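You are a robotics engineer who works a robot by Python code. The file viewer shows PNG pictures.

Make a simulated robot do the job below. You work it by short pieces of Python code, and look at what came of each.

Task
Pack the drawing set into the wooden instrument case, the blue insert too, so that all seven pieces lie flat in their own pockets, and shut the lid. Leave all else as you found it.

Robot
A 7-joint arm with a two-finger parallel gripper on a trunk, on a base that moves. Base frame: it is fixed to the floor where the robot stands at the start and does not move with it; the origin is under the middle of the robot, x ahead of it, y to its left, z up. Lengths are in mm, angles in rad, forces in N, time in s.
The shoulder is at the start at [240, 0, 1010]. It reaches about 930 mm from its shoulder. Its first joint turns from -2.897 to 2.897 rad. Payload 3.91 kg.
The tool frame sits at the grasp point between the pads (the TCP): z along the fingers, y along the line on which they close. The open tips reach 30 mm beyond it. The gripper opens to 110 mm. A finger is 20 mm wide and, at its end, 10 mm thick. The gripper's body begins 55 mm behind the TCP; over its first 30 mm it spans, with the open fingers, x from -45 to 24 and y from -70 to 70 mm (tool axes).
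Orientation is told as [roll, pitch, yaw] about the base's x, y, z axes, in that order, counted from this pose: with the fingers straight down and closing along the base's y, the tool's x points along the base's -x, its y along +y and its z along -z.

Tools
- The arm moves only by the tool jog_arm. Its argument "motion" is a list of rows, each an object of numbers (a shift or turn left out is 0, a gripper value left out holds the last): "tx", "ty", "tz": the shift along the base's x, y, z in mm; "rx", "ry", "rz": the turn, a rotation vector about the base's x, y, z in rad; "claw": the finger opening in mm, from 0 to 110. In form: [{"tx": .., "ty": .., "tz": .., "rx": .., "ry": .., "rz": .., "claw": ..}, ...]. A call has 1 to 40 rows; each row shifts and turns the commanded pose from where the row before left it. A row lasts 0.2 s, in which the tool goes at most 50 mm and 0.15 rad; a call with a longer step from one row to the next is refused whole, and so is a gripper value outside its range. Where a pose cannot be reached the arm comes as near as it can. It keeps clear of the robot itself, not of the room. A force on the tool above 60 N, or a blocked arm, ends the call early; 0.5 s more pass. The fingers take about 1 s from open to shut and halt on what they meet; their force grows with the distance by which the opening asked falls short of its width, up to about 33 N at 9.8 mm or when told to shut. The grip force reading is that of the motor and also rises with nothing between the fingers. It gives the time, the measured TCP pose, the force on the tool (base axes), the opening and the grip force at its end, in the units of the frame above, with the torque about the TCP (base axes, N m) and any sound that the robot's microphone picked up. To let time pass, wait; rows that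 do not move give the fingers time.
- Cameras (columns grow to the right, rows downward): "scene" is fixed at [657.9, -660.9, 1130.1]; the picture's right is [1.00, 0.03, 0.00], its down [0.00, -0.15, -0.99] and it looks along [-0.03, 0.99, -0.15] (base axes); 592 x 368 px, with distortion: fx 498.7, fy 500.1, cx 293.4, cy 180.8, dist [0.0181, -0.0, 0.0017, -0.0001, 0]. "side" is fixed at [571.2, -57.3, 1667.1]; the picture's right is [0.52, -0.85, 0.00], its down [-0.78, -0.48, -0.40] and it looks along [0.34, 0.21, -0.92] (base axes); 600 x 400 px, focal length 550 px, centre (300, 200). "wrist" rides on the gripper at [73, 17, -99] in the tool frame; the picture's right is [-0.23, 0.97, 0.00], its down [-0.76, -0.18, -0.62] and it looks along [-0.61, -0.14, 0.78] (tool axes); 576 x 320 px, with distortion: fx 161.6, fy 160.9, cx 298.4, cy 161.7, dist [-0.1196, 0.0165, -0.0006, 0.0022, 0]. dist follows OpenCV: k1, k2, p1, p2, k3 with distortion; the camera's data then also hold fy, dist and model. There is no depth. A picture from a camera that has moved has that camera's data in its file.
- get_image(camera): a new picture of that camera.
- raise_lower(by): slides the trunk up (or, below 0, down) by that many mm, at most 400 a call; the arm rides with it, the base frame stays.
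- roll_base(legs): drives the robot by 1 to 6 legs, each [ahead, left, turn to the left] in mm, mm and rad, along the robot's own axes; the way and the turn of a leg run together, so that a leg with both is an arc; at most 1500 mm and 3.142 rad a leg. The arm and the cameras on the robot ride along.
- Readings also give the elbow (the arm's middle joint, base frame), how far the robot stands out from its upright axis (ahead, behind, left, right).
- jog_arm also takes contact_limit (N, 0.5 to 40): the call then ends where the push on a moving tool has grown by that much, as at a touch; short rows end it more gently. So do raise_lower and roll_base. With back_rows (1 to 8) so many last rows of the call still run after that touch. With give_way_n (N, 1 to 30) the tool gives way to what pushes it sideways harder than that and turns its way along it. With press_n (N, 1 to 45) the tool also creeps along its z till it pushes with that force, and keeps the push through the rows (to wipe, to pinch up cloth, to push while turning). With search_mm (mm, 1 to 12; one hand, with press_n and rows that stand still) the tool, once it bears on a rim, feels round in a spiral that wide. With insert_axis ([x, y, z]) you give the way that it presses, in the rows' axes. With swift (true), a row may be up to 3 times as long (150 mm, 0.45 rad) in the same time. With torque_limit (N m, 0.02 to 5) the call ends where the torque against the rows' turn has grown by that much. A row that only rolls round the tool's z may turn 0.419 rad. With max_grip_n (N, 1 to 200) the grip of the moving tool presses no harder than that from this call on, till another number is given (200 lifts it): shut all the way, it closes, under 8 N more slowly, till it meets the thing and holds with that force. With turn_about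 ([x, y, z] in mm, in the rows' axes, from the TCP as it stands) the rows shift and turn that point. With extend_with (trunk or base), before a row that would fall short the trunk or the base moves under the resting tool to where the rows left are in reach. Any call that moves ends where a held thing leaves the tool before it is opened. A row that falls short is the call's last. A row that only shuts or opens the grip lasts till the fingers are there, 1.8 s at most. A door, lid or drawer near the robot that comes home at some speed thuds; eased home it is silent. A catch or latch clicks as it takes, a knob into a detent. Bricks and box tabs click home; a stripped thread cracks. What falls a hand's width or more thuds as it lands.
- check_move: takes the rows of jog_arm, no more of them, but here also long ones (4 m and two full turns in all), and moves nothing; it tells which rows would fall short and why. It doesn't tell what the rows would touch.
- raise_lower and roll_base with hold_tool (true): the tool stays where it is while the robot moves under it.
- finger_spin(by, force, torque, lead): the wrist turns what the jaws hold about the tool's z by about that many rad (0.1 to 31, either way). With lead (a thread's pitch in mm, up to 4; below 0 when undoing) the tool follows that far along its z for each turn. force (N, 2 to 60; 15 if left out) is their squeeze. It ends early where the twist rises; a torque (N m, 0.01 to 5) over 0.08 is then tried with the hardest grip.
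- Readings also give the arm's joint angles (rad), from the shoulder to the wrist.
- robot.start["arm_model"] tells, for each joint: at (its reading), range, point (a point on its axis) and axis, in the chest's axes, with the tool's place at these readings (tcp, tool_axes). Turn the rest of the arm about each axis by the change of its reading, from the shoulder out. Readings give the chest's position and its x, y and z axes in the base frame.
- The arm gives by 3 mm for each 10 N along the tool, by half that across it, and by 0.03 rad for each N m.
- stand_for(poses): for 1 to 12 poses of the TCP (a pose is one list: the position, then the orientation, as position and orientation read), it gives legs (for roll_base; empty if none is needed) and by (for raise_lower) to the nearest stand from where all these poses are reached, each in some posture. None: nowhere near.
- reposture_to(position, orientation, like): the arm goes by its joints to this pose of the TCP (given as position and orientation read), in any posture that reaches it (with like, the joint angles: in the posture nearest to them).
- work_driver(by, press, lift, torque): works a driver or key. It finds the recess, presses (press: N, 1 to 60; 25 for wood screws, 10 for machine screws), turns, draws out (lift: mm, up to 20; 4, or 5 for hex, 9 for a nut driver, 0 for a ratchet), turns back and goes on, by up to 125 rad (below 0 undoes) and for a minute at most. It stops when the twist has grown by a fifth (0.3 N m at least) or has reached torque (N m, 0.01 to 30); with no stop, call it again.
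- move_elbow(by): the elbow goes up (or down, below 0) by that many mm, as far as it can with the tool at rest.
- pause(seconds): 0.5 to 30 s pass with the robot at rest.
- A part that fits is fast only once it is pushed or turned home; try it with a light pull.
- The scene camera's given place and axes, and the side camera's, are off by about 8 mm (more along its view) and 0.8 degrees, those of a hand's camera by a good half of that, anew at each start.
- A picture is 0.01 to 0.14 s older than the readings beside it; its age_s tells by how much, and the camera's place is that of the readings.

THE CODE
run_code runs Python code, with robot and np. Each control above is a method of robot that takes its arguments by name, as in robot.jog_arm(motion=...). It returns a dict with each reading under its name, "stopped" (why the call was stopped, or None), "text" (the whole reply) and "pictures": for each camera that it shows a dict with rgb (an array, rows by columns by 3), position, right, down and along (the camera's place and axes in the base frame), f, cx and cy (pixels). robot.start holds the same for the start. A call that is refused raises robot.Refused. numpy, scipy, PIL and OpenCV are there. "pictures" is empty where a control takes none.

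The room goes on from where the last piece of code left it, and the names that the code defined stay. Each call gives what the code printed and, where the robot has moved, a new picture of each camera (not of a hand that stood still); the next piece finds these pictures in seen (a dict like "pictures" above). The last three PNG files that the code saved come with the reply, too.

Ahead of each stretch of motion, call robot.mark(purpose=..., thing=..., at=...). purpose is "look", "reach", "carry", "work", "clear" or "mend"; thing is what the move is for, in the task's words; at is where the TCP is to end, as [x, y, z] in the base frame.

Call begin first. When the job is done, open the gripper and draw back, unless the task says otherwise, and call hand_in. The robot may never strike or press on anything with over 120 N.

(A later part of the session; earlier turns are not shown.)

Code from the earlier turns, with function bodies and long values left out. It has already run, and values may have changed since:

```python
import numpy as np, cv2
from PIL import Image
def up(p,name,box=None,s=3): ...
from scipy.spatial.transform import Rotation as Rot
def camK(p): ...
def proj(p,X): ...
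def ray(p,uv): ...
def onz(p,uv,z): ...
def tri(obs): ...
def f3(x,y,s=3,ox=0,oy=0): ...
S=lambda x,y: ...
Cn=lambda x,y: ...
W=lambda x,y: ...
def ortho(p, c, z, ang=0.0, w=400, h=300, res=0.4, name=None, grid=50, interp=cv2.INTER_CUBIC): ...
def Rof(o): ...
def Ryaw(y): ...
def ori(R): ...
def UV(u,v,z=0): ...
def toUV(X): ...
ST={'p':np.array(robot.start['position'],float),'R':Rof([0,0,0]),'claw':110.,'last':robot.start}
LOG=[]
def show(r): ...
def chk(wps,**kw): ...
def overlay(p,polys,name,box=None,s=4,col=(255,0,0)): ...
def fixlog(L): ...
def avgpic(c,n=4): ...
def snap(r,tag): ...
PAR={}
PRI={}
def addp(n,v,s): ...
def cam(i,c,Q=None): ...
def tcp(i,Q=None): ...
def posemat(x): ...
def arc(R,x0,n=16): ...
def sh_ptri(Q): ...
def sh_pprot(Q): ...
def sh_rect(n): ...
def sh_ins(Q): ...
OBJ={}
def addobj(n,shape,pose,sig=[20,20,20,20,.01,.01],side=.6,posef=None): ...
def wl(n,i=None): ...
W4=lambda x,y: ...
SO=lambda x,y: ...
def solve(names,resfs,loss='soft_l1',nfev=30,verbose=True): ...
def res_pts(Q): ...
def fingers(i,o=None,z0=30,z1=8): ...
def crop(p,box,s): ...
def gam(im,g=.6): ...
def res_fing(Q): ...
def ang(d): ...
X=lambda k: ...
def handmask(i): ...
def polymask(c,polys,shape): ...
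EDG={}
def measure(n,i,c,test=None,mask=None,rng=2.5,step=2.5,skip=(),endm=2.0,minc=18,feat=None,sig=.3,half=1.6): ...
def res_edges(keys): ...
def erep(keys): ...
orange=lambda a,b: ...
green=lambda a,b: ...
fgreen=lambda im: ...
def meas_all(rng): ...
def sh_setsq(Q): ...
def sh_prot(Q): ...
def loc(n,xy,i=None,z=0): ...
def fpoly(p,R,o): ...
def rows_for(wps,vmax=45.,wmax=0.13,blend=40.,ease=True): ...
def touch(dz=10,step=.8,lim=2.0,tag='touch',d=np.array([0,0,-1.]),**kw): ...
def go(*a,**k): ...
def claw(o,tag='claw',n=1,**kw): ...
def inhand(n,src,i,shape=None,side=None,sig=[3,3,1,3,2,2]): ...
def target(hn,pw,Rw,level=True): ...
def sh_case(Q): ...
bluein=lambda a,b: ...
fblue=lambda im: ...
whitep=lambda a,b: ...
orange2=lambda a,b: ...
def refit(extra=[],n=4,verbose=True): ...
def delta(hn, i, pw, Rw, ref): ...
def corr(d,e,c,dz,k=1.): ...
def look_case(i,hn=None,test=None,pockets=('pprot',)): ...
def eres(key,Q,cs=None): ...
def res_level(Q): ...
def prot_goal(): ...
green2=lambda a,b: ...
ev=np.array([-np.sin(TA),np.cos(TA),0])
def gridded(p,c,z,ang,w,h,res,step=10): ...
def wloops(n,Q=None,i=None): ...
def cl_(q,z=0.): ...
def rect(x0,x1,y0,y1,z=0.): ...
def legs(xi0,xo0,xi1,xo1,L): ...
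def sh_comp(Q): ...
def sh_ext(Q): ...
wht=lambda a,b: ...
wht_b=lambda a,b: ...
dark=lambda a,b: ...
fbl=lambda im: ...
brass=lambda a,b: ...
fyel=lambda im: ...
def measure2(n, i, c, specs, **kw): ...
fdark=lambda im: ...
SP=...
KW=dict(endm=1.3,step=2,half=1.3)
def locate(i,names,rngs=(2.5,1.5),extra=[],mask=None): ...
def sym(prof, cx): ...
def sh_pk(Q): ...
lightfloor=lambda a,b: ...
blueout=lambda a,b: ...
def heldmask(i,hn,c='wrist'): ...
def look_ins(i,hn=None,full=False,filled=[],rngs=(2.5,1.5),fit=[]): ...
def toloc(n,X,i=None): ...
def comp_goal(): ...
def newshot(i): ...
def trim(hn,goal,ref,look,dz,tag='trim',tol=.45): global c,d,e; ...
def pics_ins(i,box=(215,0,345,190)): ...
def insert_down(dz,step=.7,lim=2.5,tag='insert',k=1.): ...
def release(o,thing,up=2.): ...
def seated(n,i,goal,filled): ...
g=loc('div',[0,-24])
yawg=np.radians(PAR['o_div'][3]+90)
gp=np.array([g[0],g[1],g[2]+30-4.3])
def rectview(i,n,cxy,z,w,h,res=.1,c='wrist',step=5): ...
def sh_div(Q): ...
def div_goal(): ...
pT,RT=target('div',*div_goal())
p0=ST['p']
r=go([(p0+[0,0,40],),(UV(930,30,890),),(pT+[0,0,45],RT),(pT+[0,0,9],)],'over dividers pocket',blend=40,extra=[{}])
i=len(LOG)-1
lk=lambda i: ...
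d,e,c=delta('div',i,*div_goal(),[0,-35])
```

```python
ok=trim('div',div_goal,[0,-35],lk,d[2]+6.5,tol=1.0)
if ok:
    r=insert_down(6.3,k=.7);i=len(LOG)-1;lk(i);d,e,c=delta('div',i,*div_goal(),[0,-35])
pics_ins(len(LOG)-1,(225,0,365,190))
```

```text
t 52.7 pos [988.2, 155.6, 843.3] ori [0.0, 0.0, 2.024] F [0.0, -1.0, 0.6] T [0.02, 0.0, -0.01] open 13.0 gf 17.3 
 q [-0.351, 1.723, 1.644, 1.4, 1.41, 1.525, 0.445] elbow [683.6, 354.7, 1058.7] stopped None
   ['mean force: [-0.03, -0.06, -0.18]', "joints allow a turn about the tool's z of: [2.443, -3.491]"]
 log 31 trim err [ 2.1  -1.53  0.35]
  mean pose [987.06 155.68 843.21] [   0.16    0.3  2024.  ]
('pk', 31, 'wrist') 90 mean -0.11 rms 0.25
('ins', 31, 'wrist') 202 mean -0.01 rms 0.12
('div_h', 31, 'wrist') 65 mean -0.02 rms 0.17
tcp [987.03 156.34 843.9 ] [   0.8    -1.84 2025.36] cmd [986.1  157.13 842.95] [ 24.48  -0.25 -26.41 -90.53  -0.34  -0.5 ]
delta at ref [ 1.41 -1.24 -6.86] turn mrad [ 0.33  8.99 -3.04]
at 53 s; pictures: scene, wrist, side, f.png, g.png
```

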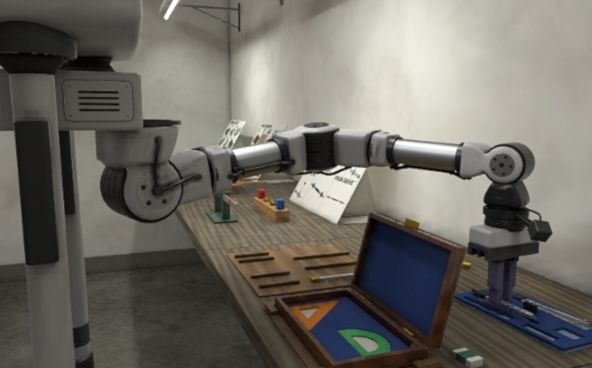

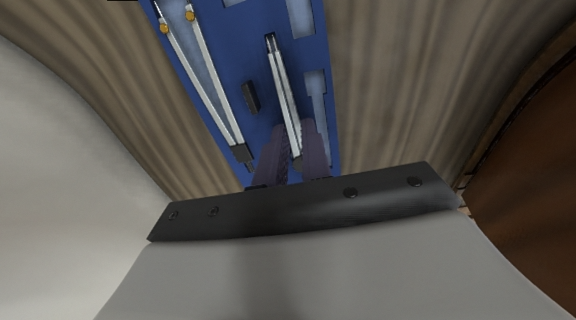

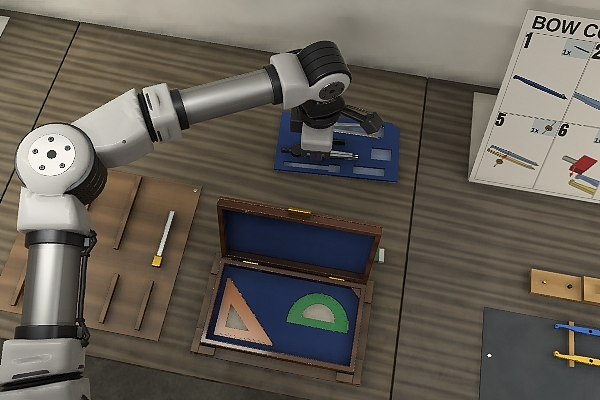

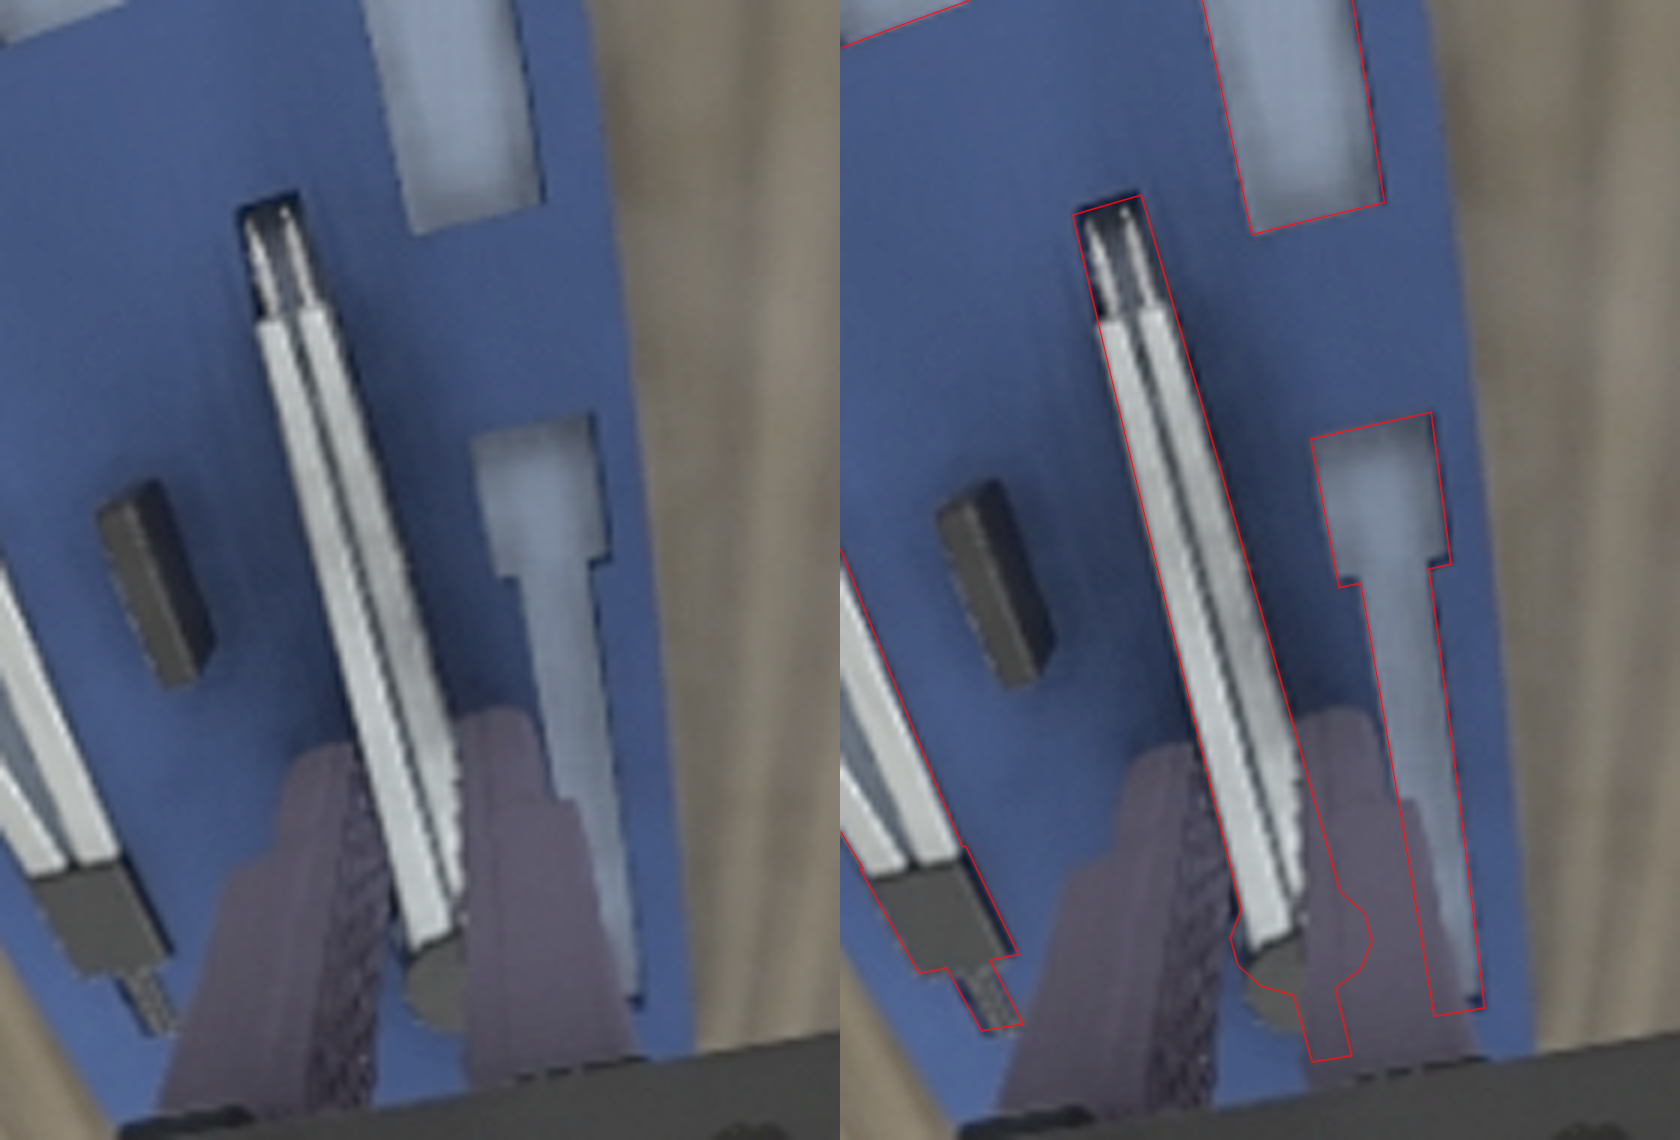

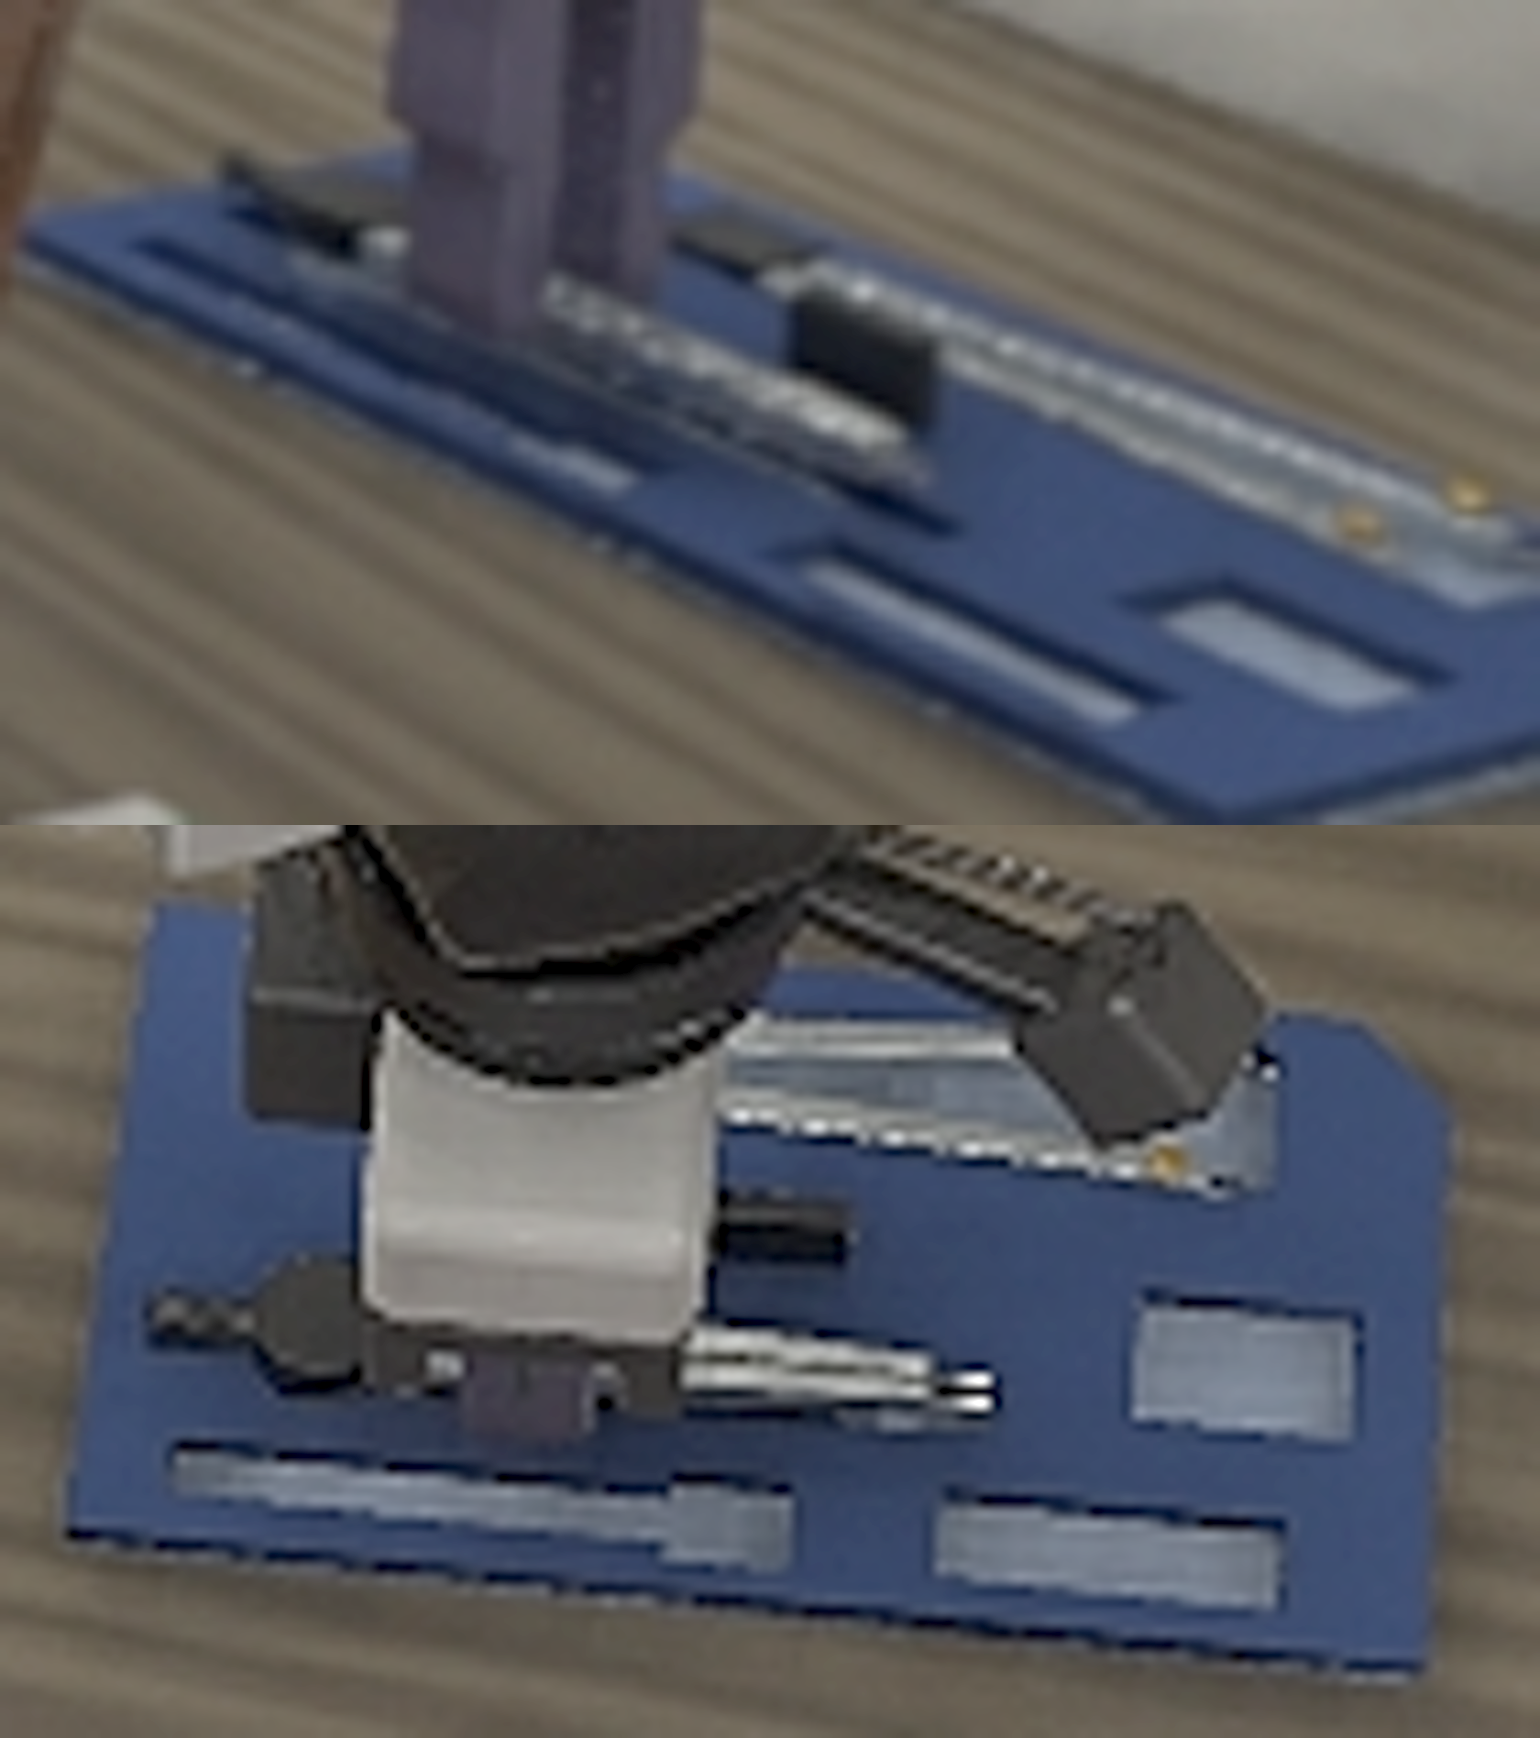

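```python
ok=trim('div',div_goal,[0,-35],lk,-.6,tol=.75)
if ok:
    r=insert_down(6.3,k=.5);i=len(LOG)-1;lk(i);d,e,c=delta('div',i,*div_goal(),[0,-35])
pics_ins(len(LOG)-1,(225,0,365,190))
```

```text
t 53.4 pos [987.8, 154.9, 842.1] ori [0.0, 0.0, 2.024] F [-0.6, -0.5, -0.1] T [0.01, 0.04, 0.01] open 13.0 gf 18.0 
 q [-0.346, 1.721, 1.646, 1.395, 1.412, 1.524, 0.445] elbow [685.8, 353.8, 1055.5] stopped None
   ['mean force: [-0.32, 0.17, -0.29]', "joints allow a turn about the tool's z of: [2.443, -3.491]"]
 log 32 trim err [ 0.26 -1.01 -0.25]
  mean pose [987.33 155.48 842.04] [  -0.18    0.66 2023.02]
('pk', 32, 'wrist') 96 mean -0.15 rms 0.28
('ins', 32, 'wrist') 204 mean -0.01 rms 0.13
('div_h', 32, 'wrist') 65 mean -0.04 rms 0.18
tcp [988.23 155.06 842.63] [  -0.11   -1.38 2024.74] cmd [987.54 155.91 842.35] [ 24.49  -0.21 -26.39 -90.53  -0.42  -0.55]
delta at ref [ 0.23  0.05 -5.67] turn mrad [ 1.23 11.28 -2.43]
t 55.6 pos [989.8, 154.7, 837.9] ori [-0.002, 0.0, 2.024] F [0.9, -0.1, 3.1] T [0.01, 0.03, -0.01] open 13.0 gf 17.4 
 q [-0.346, 1.716, 1.649, 1.396, 1.415, 1.518, 0.445] elbow [682.9, 352.9, 1058.0] stopped None
   ["joints allow a turn about the tool's z of: [2.443, -3.491]"]
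 log 33 insert [988.47 154.87 838.33]
('pk', 33, 'wrist') 89 mean -0.13 rms 0.39
('ins', 33, 'wrist') 205 mean -0.01 rms 0.14
('div_h', 33, 'wrist') 65 mean 0.04 rms 0.15
tcp [988.04 155.15 838.66] [  -1.29   -1.23 2024.95] cmd [987.67 155.94 836.05] [ 24.5   -0.21 -26.42 -90.51  -0.3   -0.53]
delta at ref [ 0.38 -0.06 -1.6 ] turn mrad [-0.98 11.15 -2.86]
at 56 s; pictures: scene, wrist, side, f.png, g.png
```

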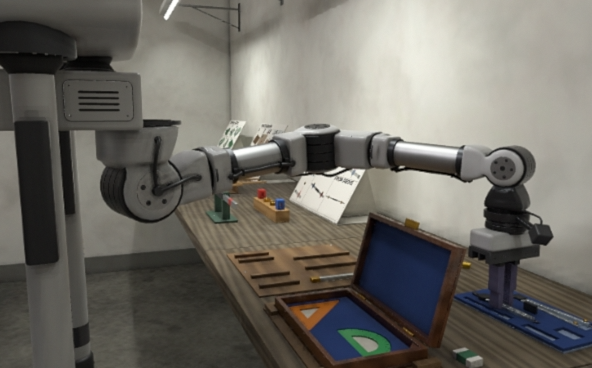

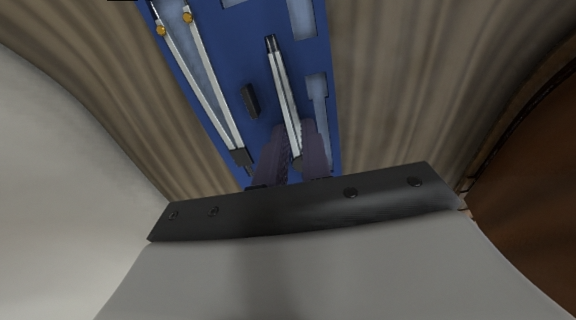

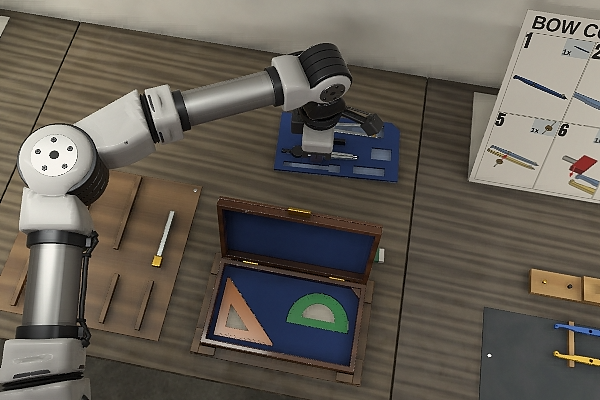

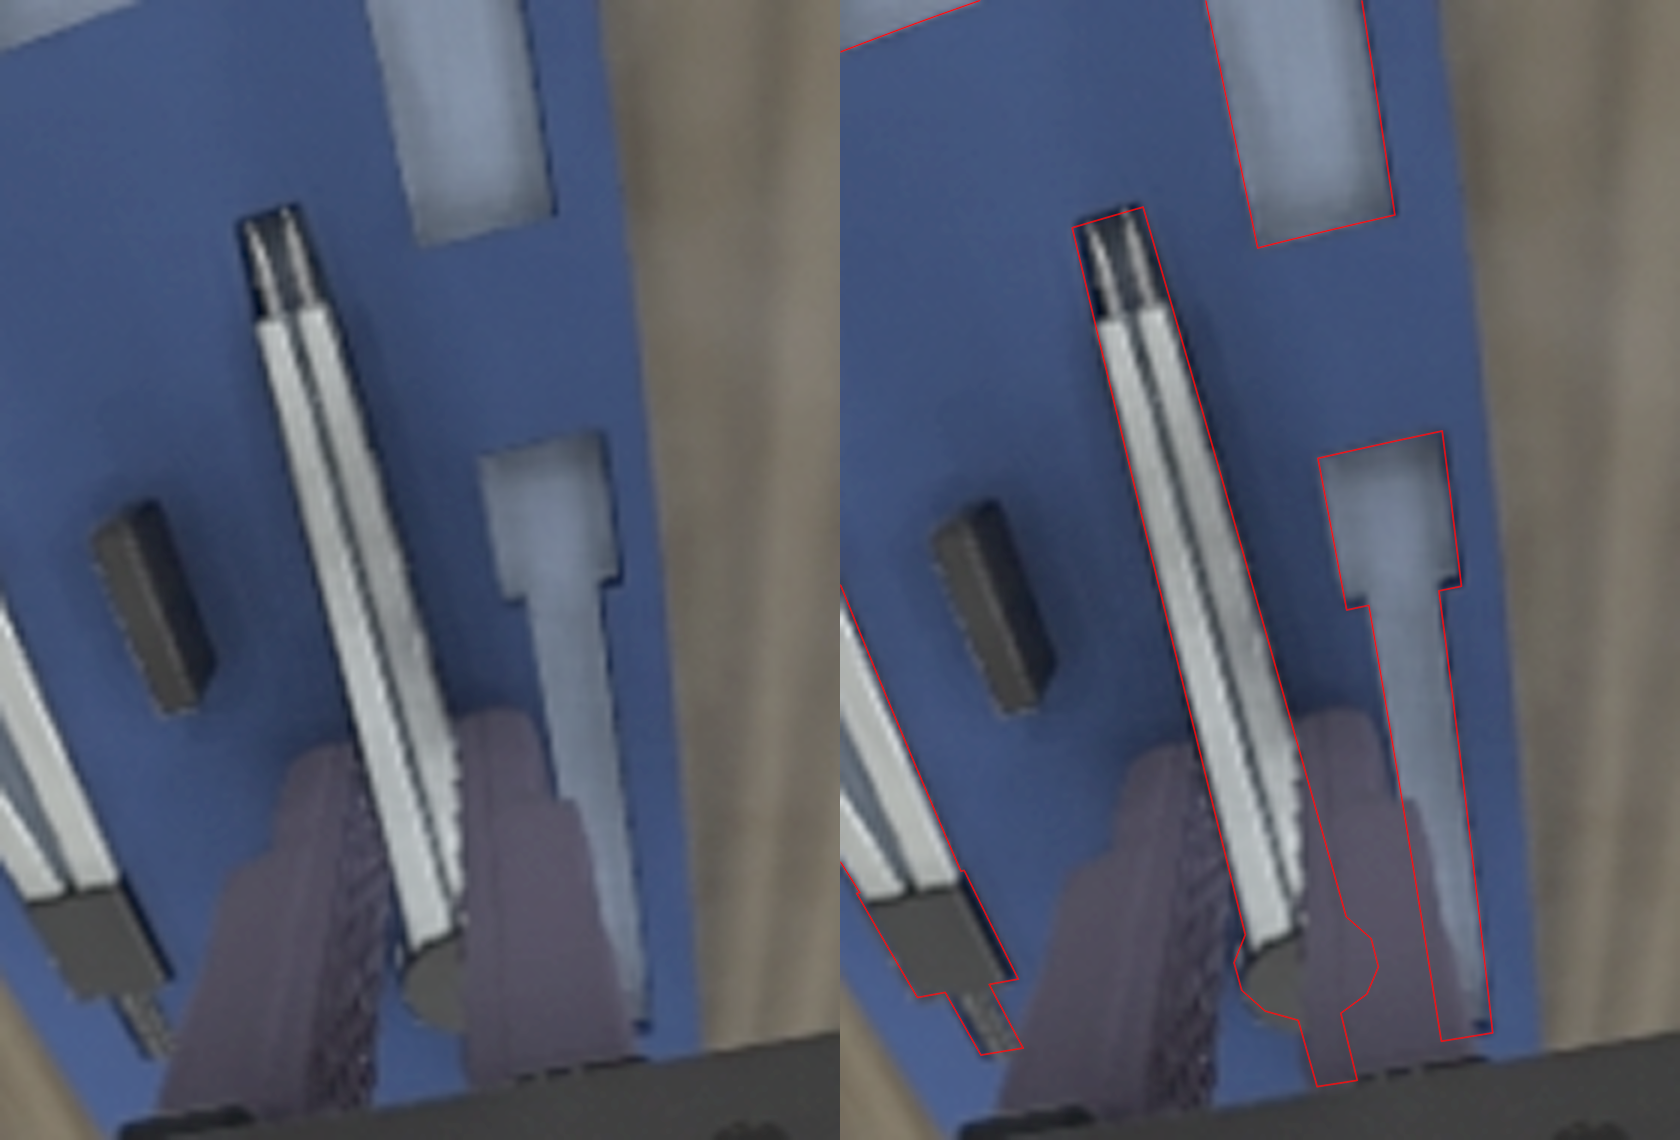

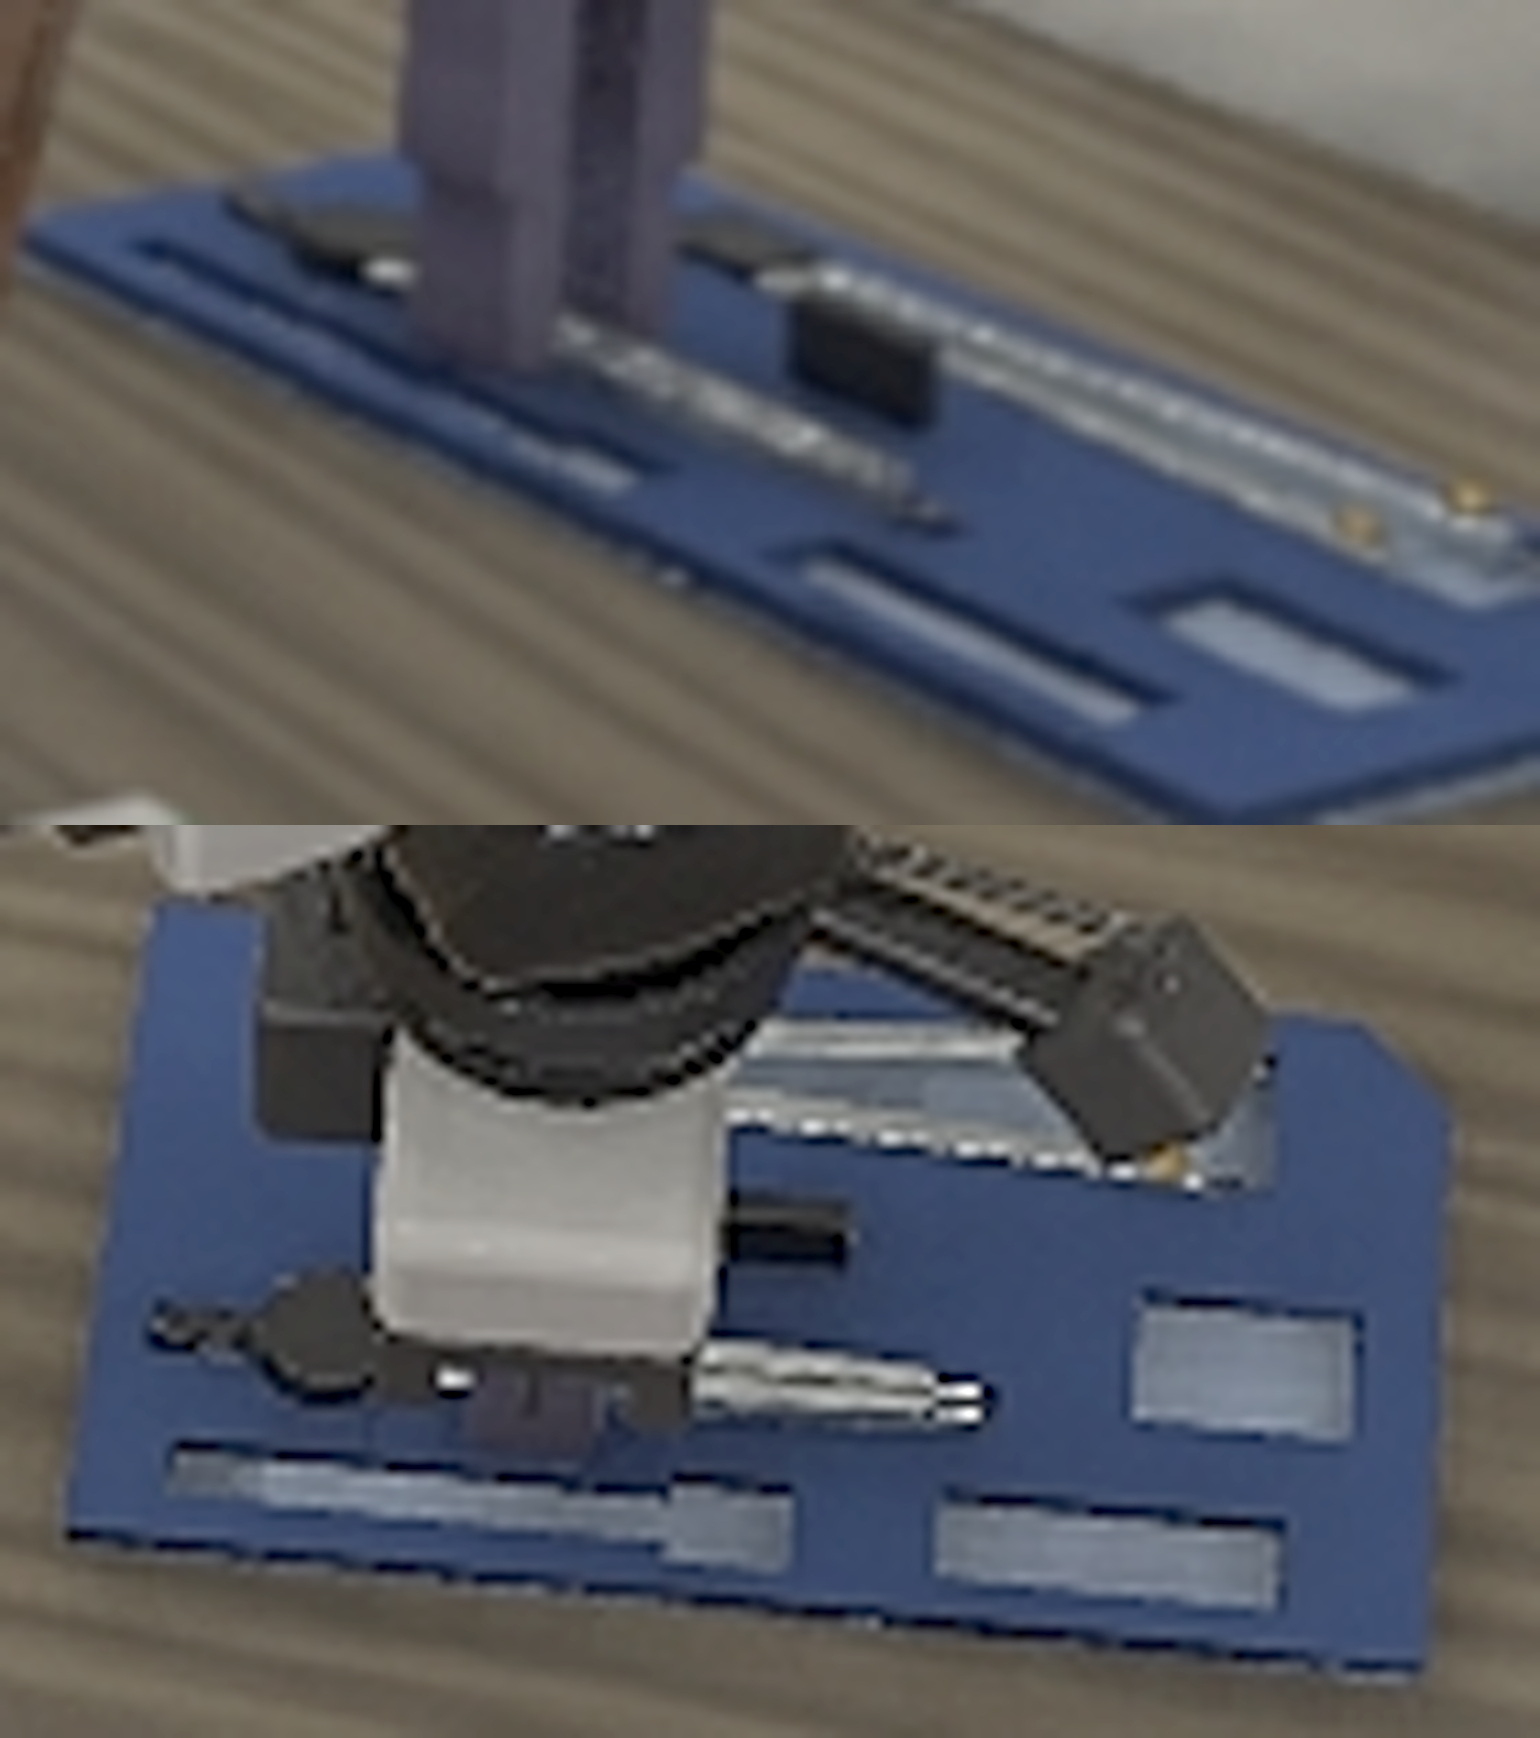

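```python
i=release(20,'dividers',1.7)
look_ins(i,filled=[0,1]);seated('div',i,div_goal,[0,1])
Image.fromarray(gam(crop(LOG[i]['pics']['wrist'],(150,0,365,190),6),.7)).save('f.png')
print(PAR['o_ext'],PAR['s_ext'])
g=loc('ext',[0,24]);yawg=np.radians(PAR['o_ext'][3]+90);gp=np.array([g[0],g[1],g[2]+30-4.6]);print(gp,toUV(gp),yawg)
robot.mark(purpose='reach',thing='extension bar',at=gp.round(1).tolist())
p0=ST['p']
r=go([(p0+[0,0,45],),(UV(930,20,890),Ryaw(1.3)),(gp+[0,0,40],Ryaw(yawg)),(gp,)],'at ext bar',blend=35,extra=[{},{}])
i=len(LOG)-1
locate(i,['ext'])
overlay(cam(i,'wrist'),wl('ext')+fingers(i),'h.png',(200,20,380,190),6);
```

```text
t 56.5 pos [989.8, 154.6, 837.9] ori [0.001, 0.001, 2.019] F [0.4, -0.5, 0.4] T [-0.02, 0.02, 0.0] open 19.9 gf 0.0 
 q [-0.347, 1.716, 1.649, 1.396, 1.415, 1.518, 0.45] elbow [682.9, 352.9, 1058.0] stopped None
   ['mean force: [0.0, 0.0, 0.23]', "joints allow a turn about the tool's z of: [2.443, -3.491]"]
('pk', 34, 'wrist') 85 mean -0.06 rms 0.18
('ins', 34, 'wrist') 180 mean 0.00 rms 0.11
tcp [987.81 154.96 838.82] [   0.78   -1.62 2020.11] cmd [987.67 155.94 837.75] None
seated div offset from goal [-0.48  0.42 -1.47] turn deg [3.32 0.04 0.76] sd [0.08 0.14 0.37 0.17 1.06 0.3 ]
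[686.4  276.67 812.02 -69.29   0.     0.18] [ 3.46 82.    6.41 15.82  0.86]
[708.85 285.16 837.42] [763.96  12.46 837.42] 0.3614720788324397
t 60.2 pos [711.1, 283.6, 838.7] ori [0.002, 0.0, 0.363] F [0.4, 0.0, 0.0] T [0.03, 0.03, 0.0] open 19.9 gf 0.0 
 q [-1.211, 1.625, 1.478, 2.33, 1.468, 1.602, 2.021] elbow [425.4, 504.7, 1029.3] stopped None
   ['mean force: [0.08, -0.1, -0.39]', "joints allow a turn about the tool's z of: [0.873, -5.061]"]
 log 35 at ext bar err [ 2.25 -1.56  1.28]
  mean pose [710.81 284.23 838.8 ] [  2.63   0.11 363.46]
('ext', 35, 'wrist') 45 mean -0.07 rms 0.24
tcp [710.21 283.51 838.6 ] [  2.59   0.63 366.23] cmd [708.85 285.16 837.42]
at 60 s; pictures: scene, wrist, side, f.png, h.png
```

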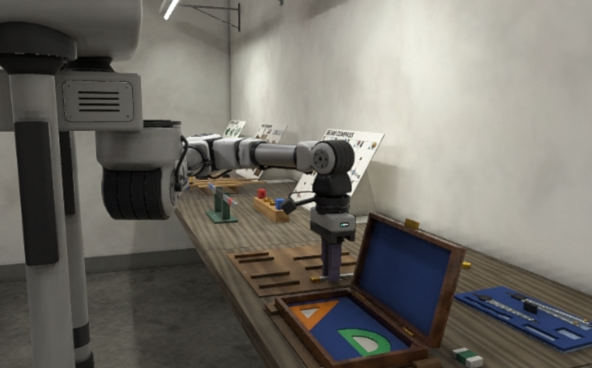

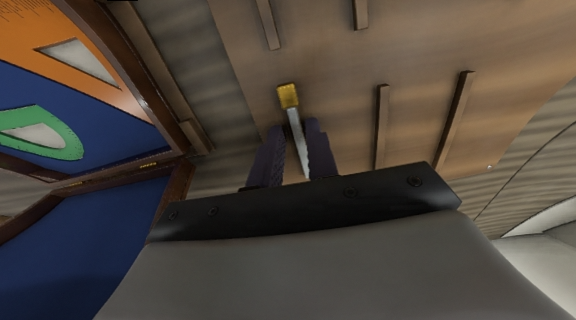

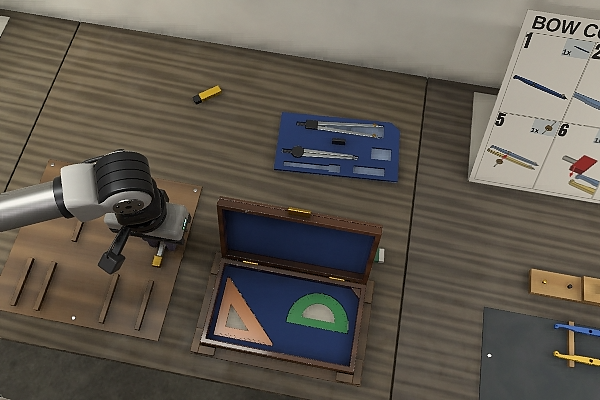

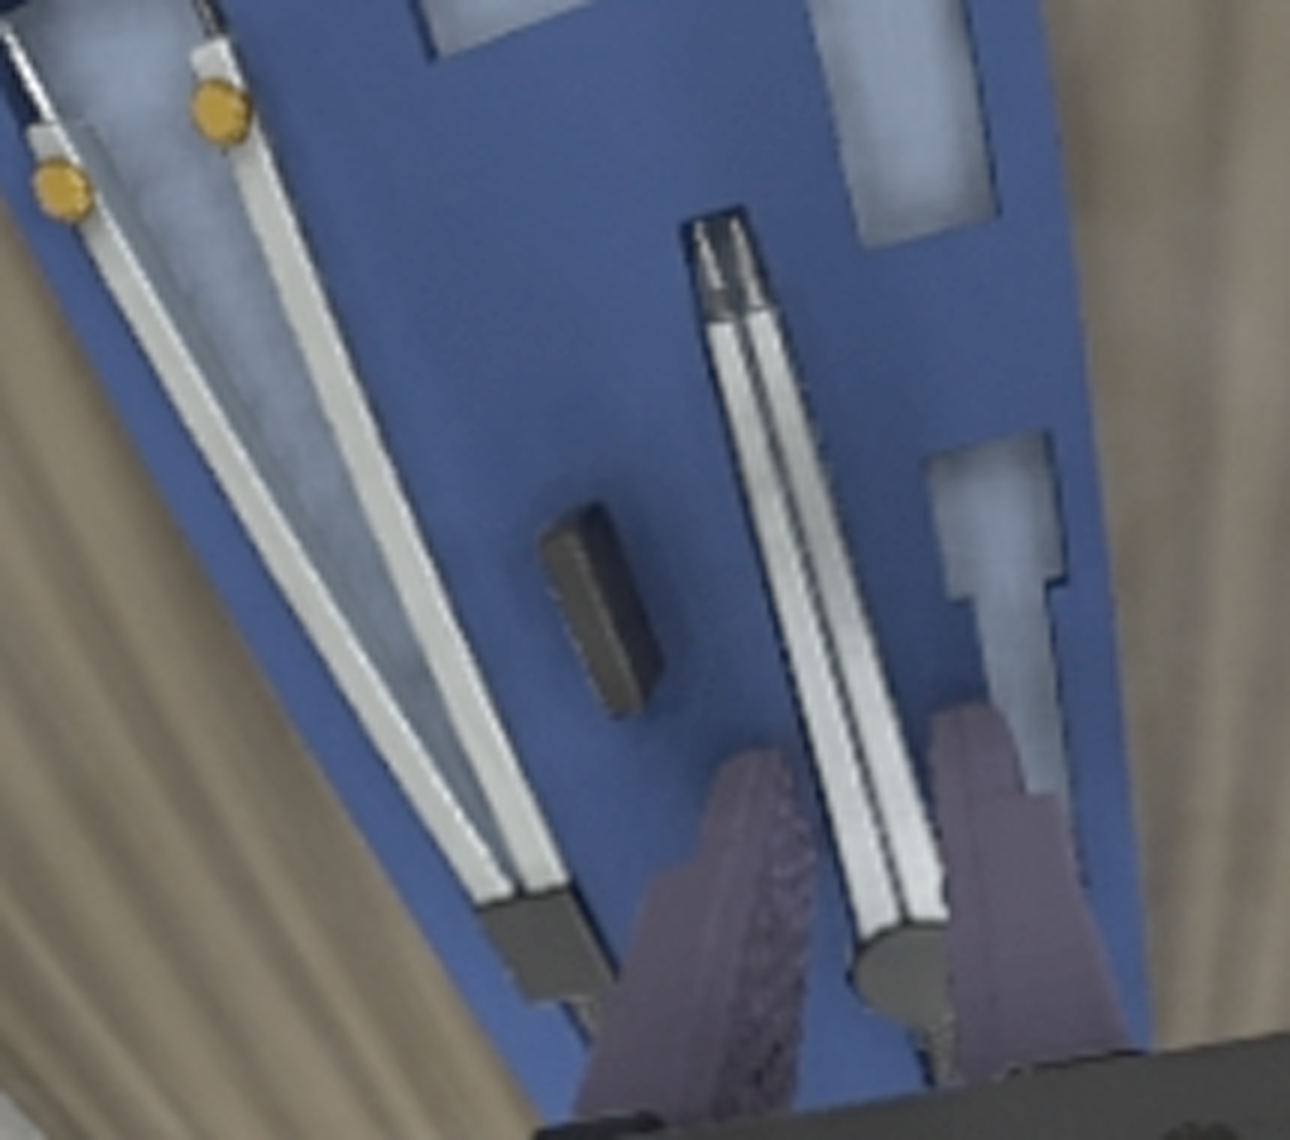

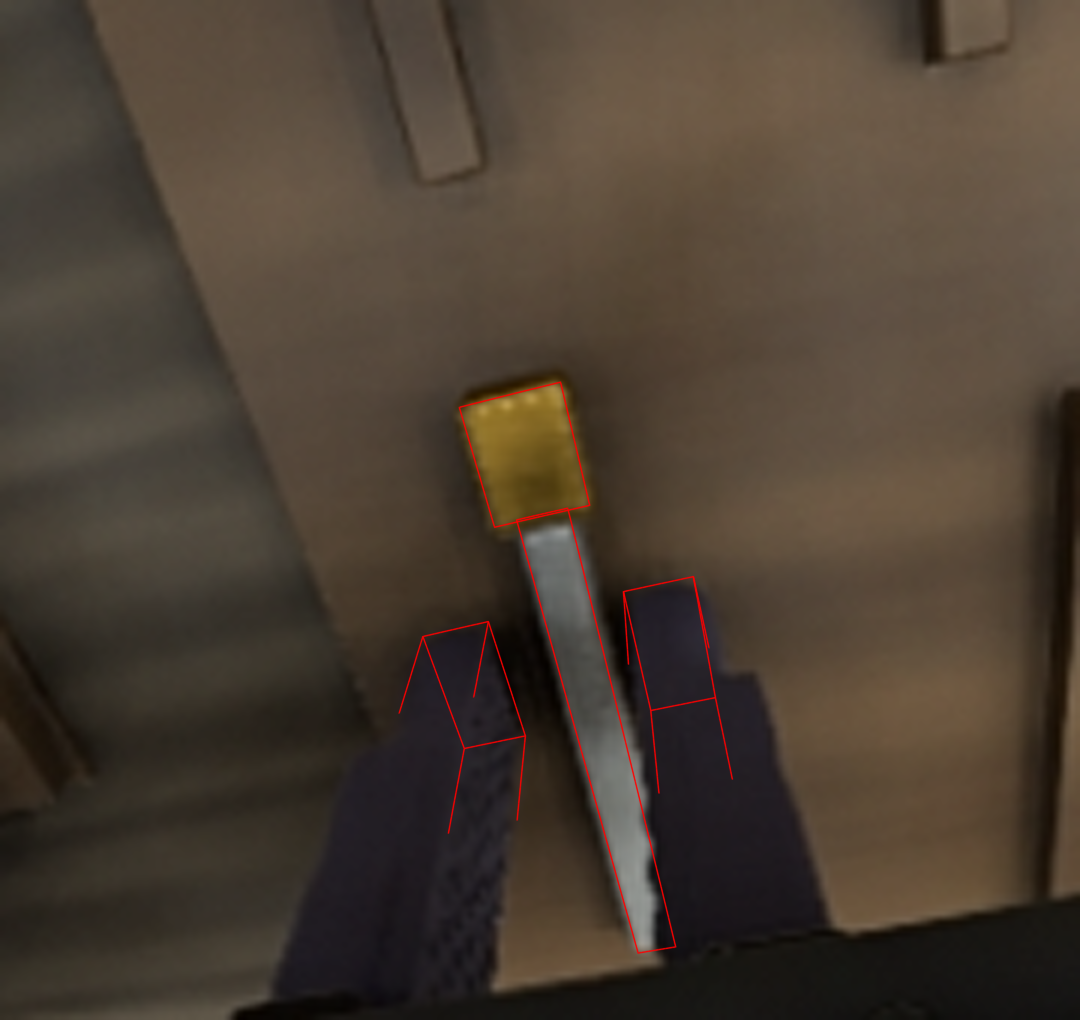

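```python
def sh_ext(Q):
    w,L,hw,hl,hz,j=Q['s_ext']; return [(rect(-w,w,j,L),7),(rect(-hw,hw,-hl,j,hz),9)]
s=PAR['s_ext'];addp('s_ext',[s[0],s[1],s[2],s[3],s[4],2.],[1,2,1,.01,1,1]);OBJ['ext']['shape']=sh_ext
for k in [k for k in EDG if k[0]=='ext']: measure2('ext',k[1],k[2],SP['ext'],rng=1.5,sig=.3 if k[2]=='wrist' else .5,**KW)
SD=solve(['o_ext','s_ext','dp35'],[res_edges([k for k in EDG if k[0]=='ext'])]);print(PAR['o_ext'],PAR['s_ext'],SD,tcp(35)[0])
dv=1.2*ev+[0,0,-.8]
r=robot.jog_arm(motion=[dict(tx=float(dv[0]),ty=float(dv[1]),tz=float(dv[2])),{'claw':0.},{}],max_grip_n=20);show(r);ST['claw']=0.;ST['p']=ST['p']+dv;i=snap(r,'grip ext');newshot(i)
PAR['dp%d'%i]=np.r_[tcp(35)[0]+dv-LOG[i]['p'],0,0,0]
inhand('ext','ext',i,sig=[.7,1.5,.4,2,.4,.4]);h=PRI['h_ext'][0];h[1]=0.;h[3]=-90;PAR['h_ext']=h.copy()
for rng in(2.5,1.5):
    measure2('ext_h',i,'wrist',SP['ext'],rng=rng,**KW);solve(['h_ext'],[res_edges([('ext_h',i,'wrist')])],verbose=False)
erep([('ext_h',i,'wrist')]);print(PRI['h_ext'][0],PAR['h_ext'])
overlay(cam(i,'wrist'),wl('ext_h',i),'h.png',(240,60,340,190),9)
Image.fromarray(np.vstack([gam(crop(avgpic('scene',6),(452,275,592,350),11),.7),gam(crop(avgpic('side',4),(268,105,408,188),11),.7)])).save('g.png')
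```

```text
cost 96.28092888960643 499 it 3
[686.4  276.68 812.01 -69.31   0.01   0.26] [ 3.48 82.03  6.39 15.82  0.87  0.68] {'o_ext': array([0.08, 0.03, 0.07, 0.04, 0.09, 0.24]), 's_ext': array([0.02, 0.18, 0.04, 0.01, 0.1 , 0.13]), 'dp35': array([0.2 , 0.09, 0.69, 1.8 , 1.79, 1.25])} [710.24 283.51 838.5 ]
t 61.7 pos [710.8, 284.5, 837.9] ori [0.004, 0.0, 0.363] F [-0.6, 0.9, -0.2] T [0.0, 0.0, 0.01] open 7.3 gf 22.1 
 q [-1.216, 1.625, 1.48, 2.332, 1.471, 1.602, 2.026] elbow [422.8, 503.0, 1031.7] stopped None
   ['mean force: [-0.14, 0.37, -0.2]', "joints allow a turn about the tool's z of: [0.873, -5.061]"]
('ext_h', 36, 'wrist') 29 mean 0.03 rms 0.21
[-24.71   0.   -25.68 -90.    -0.     0.06] [-24.33   0.08 -25.78 -90.31   0.04   0.07]
at 62 s; pictures: scene, wrist, side, h.png, g.png
```

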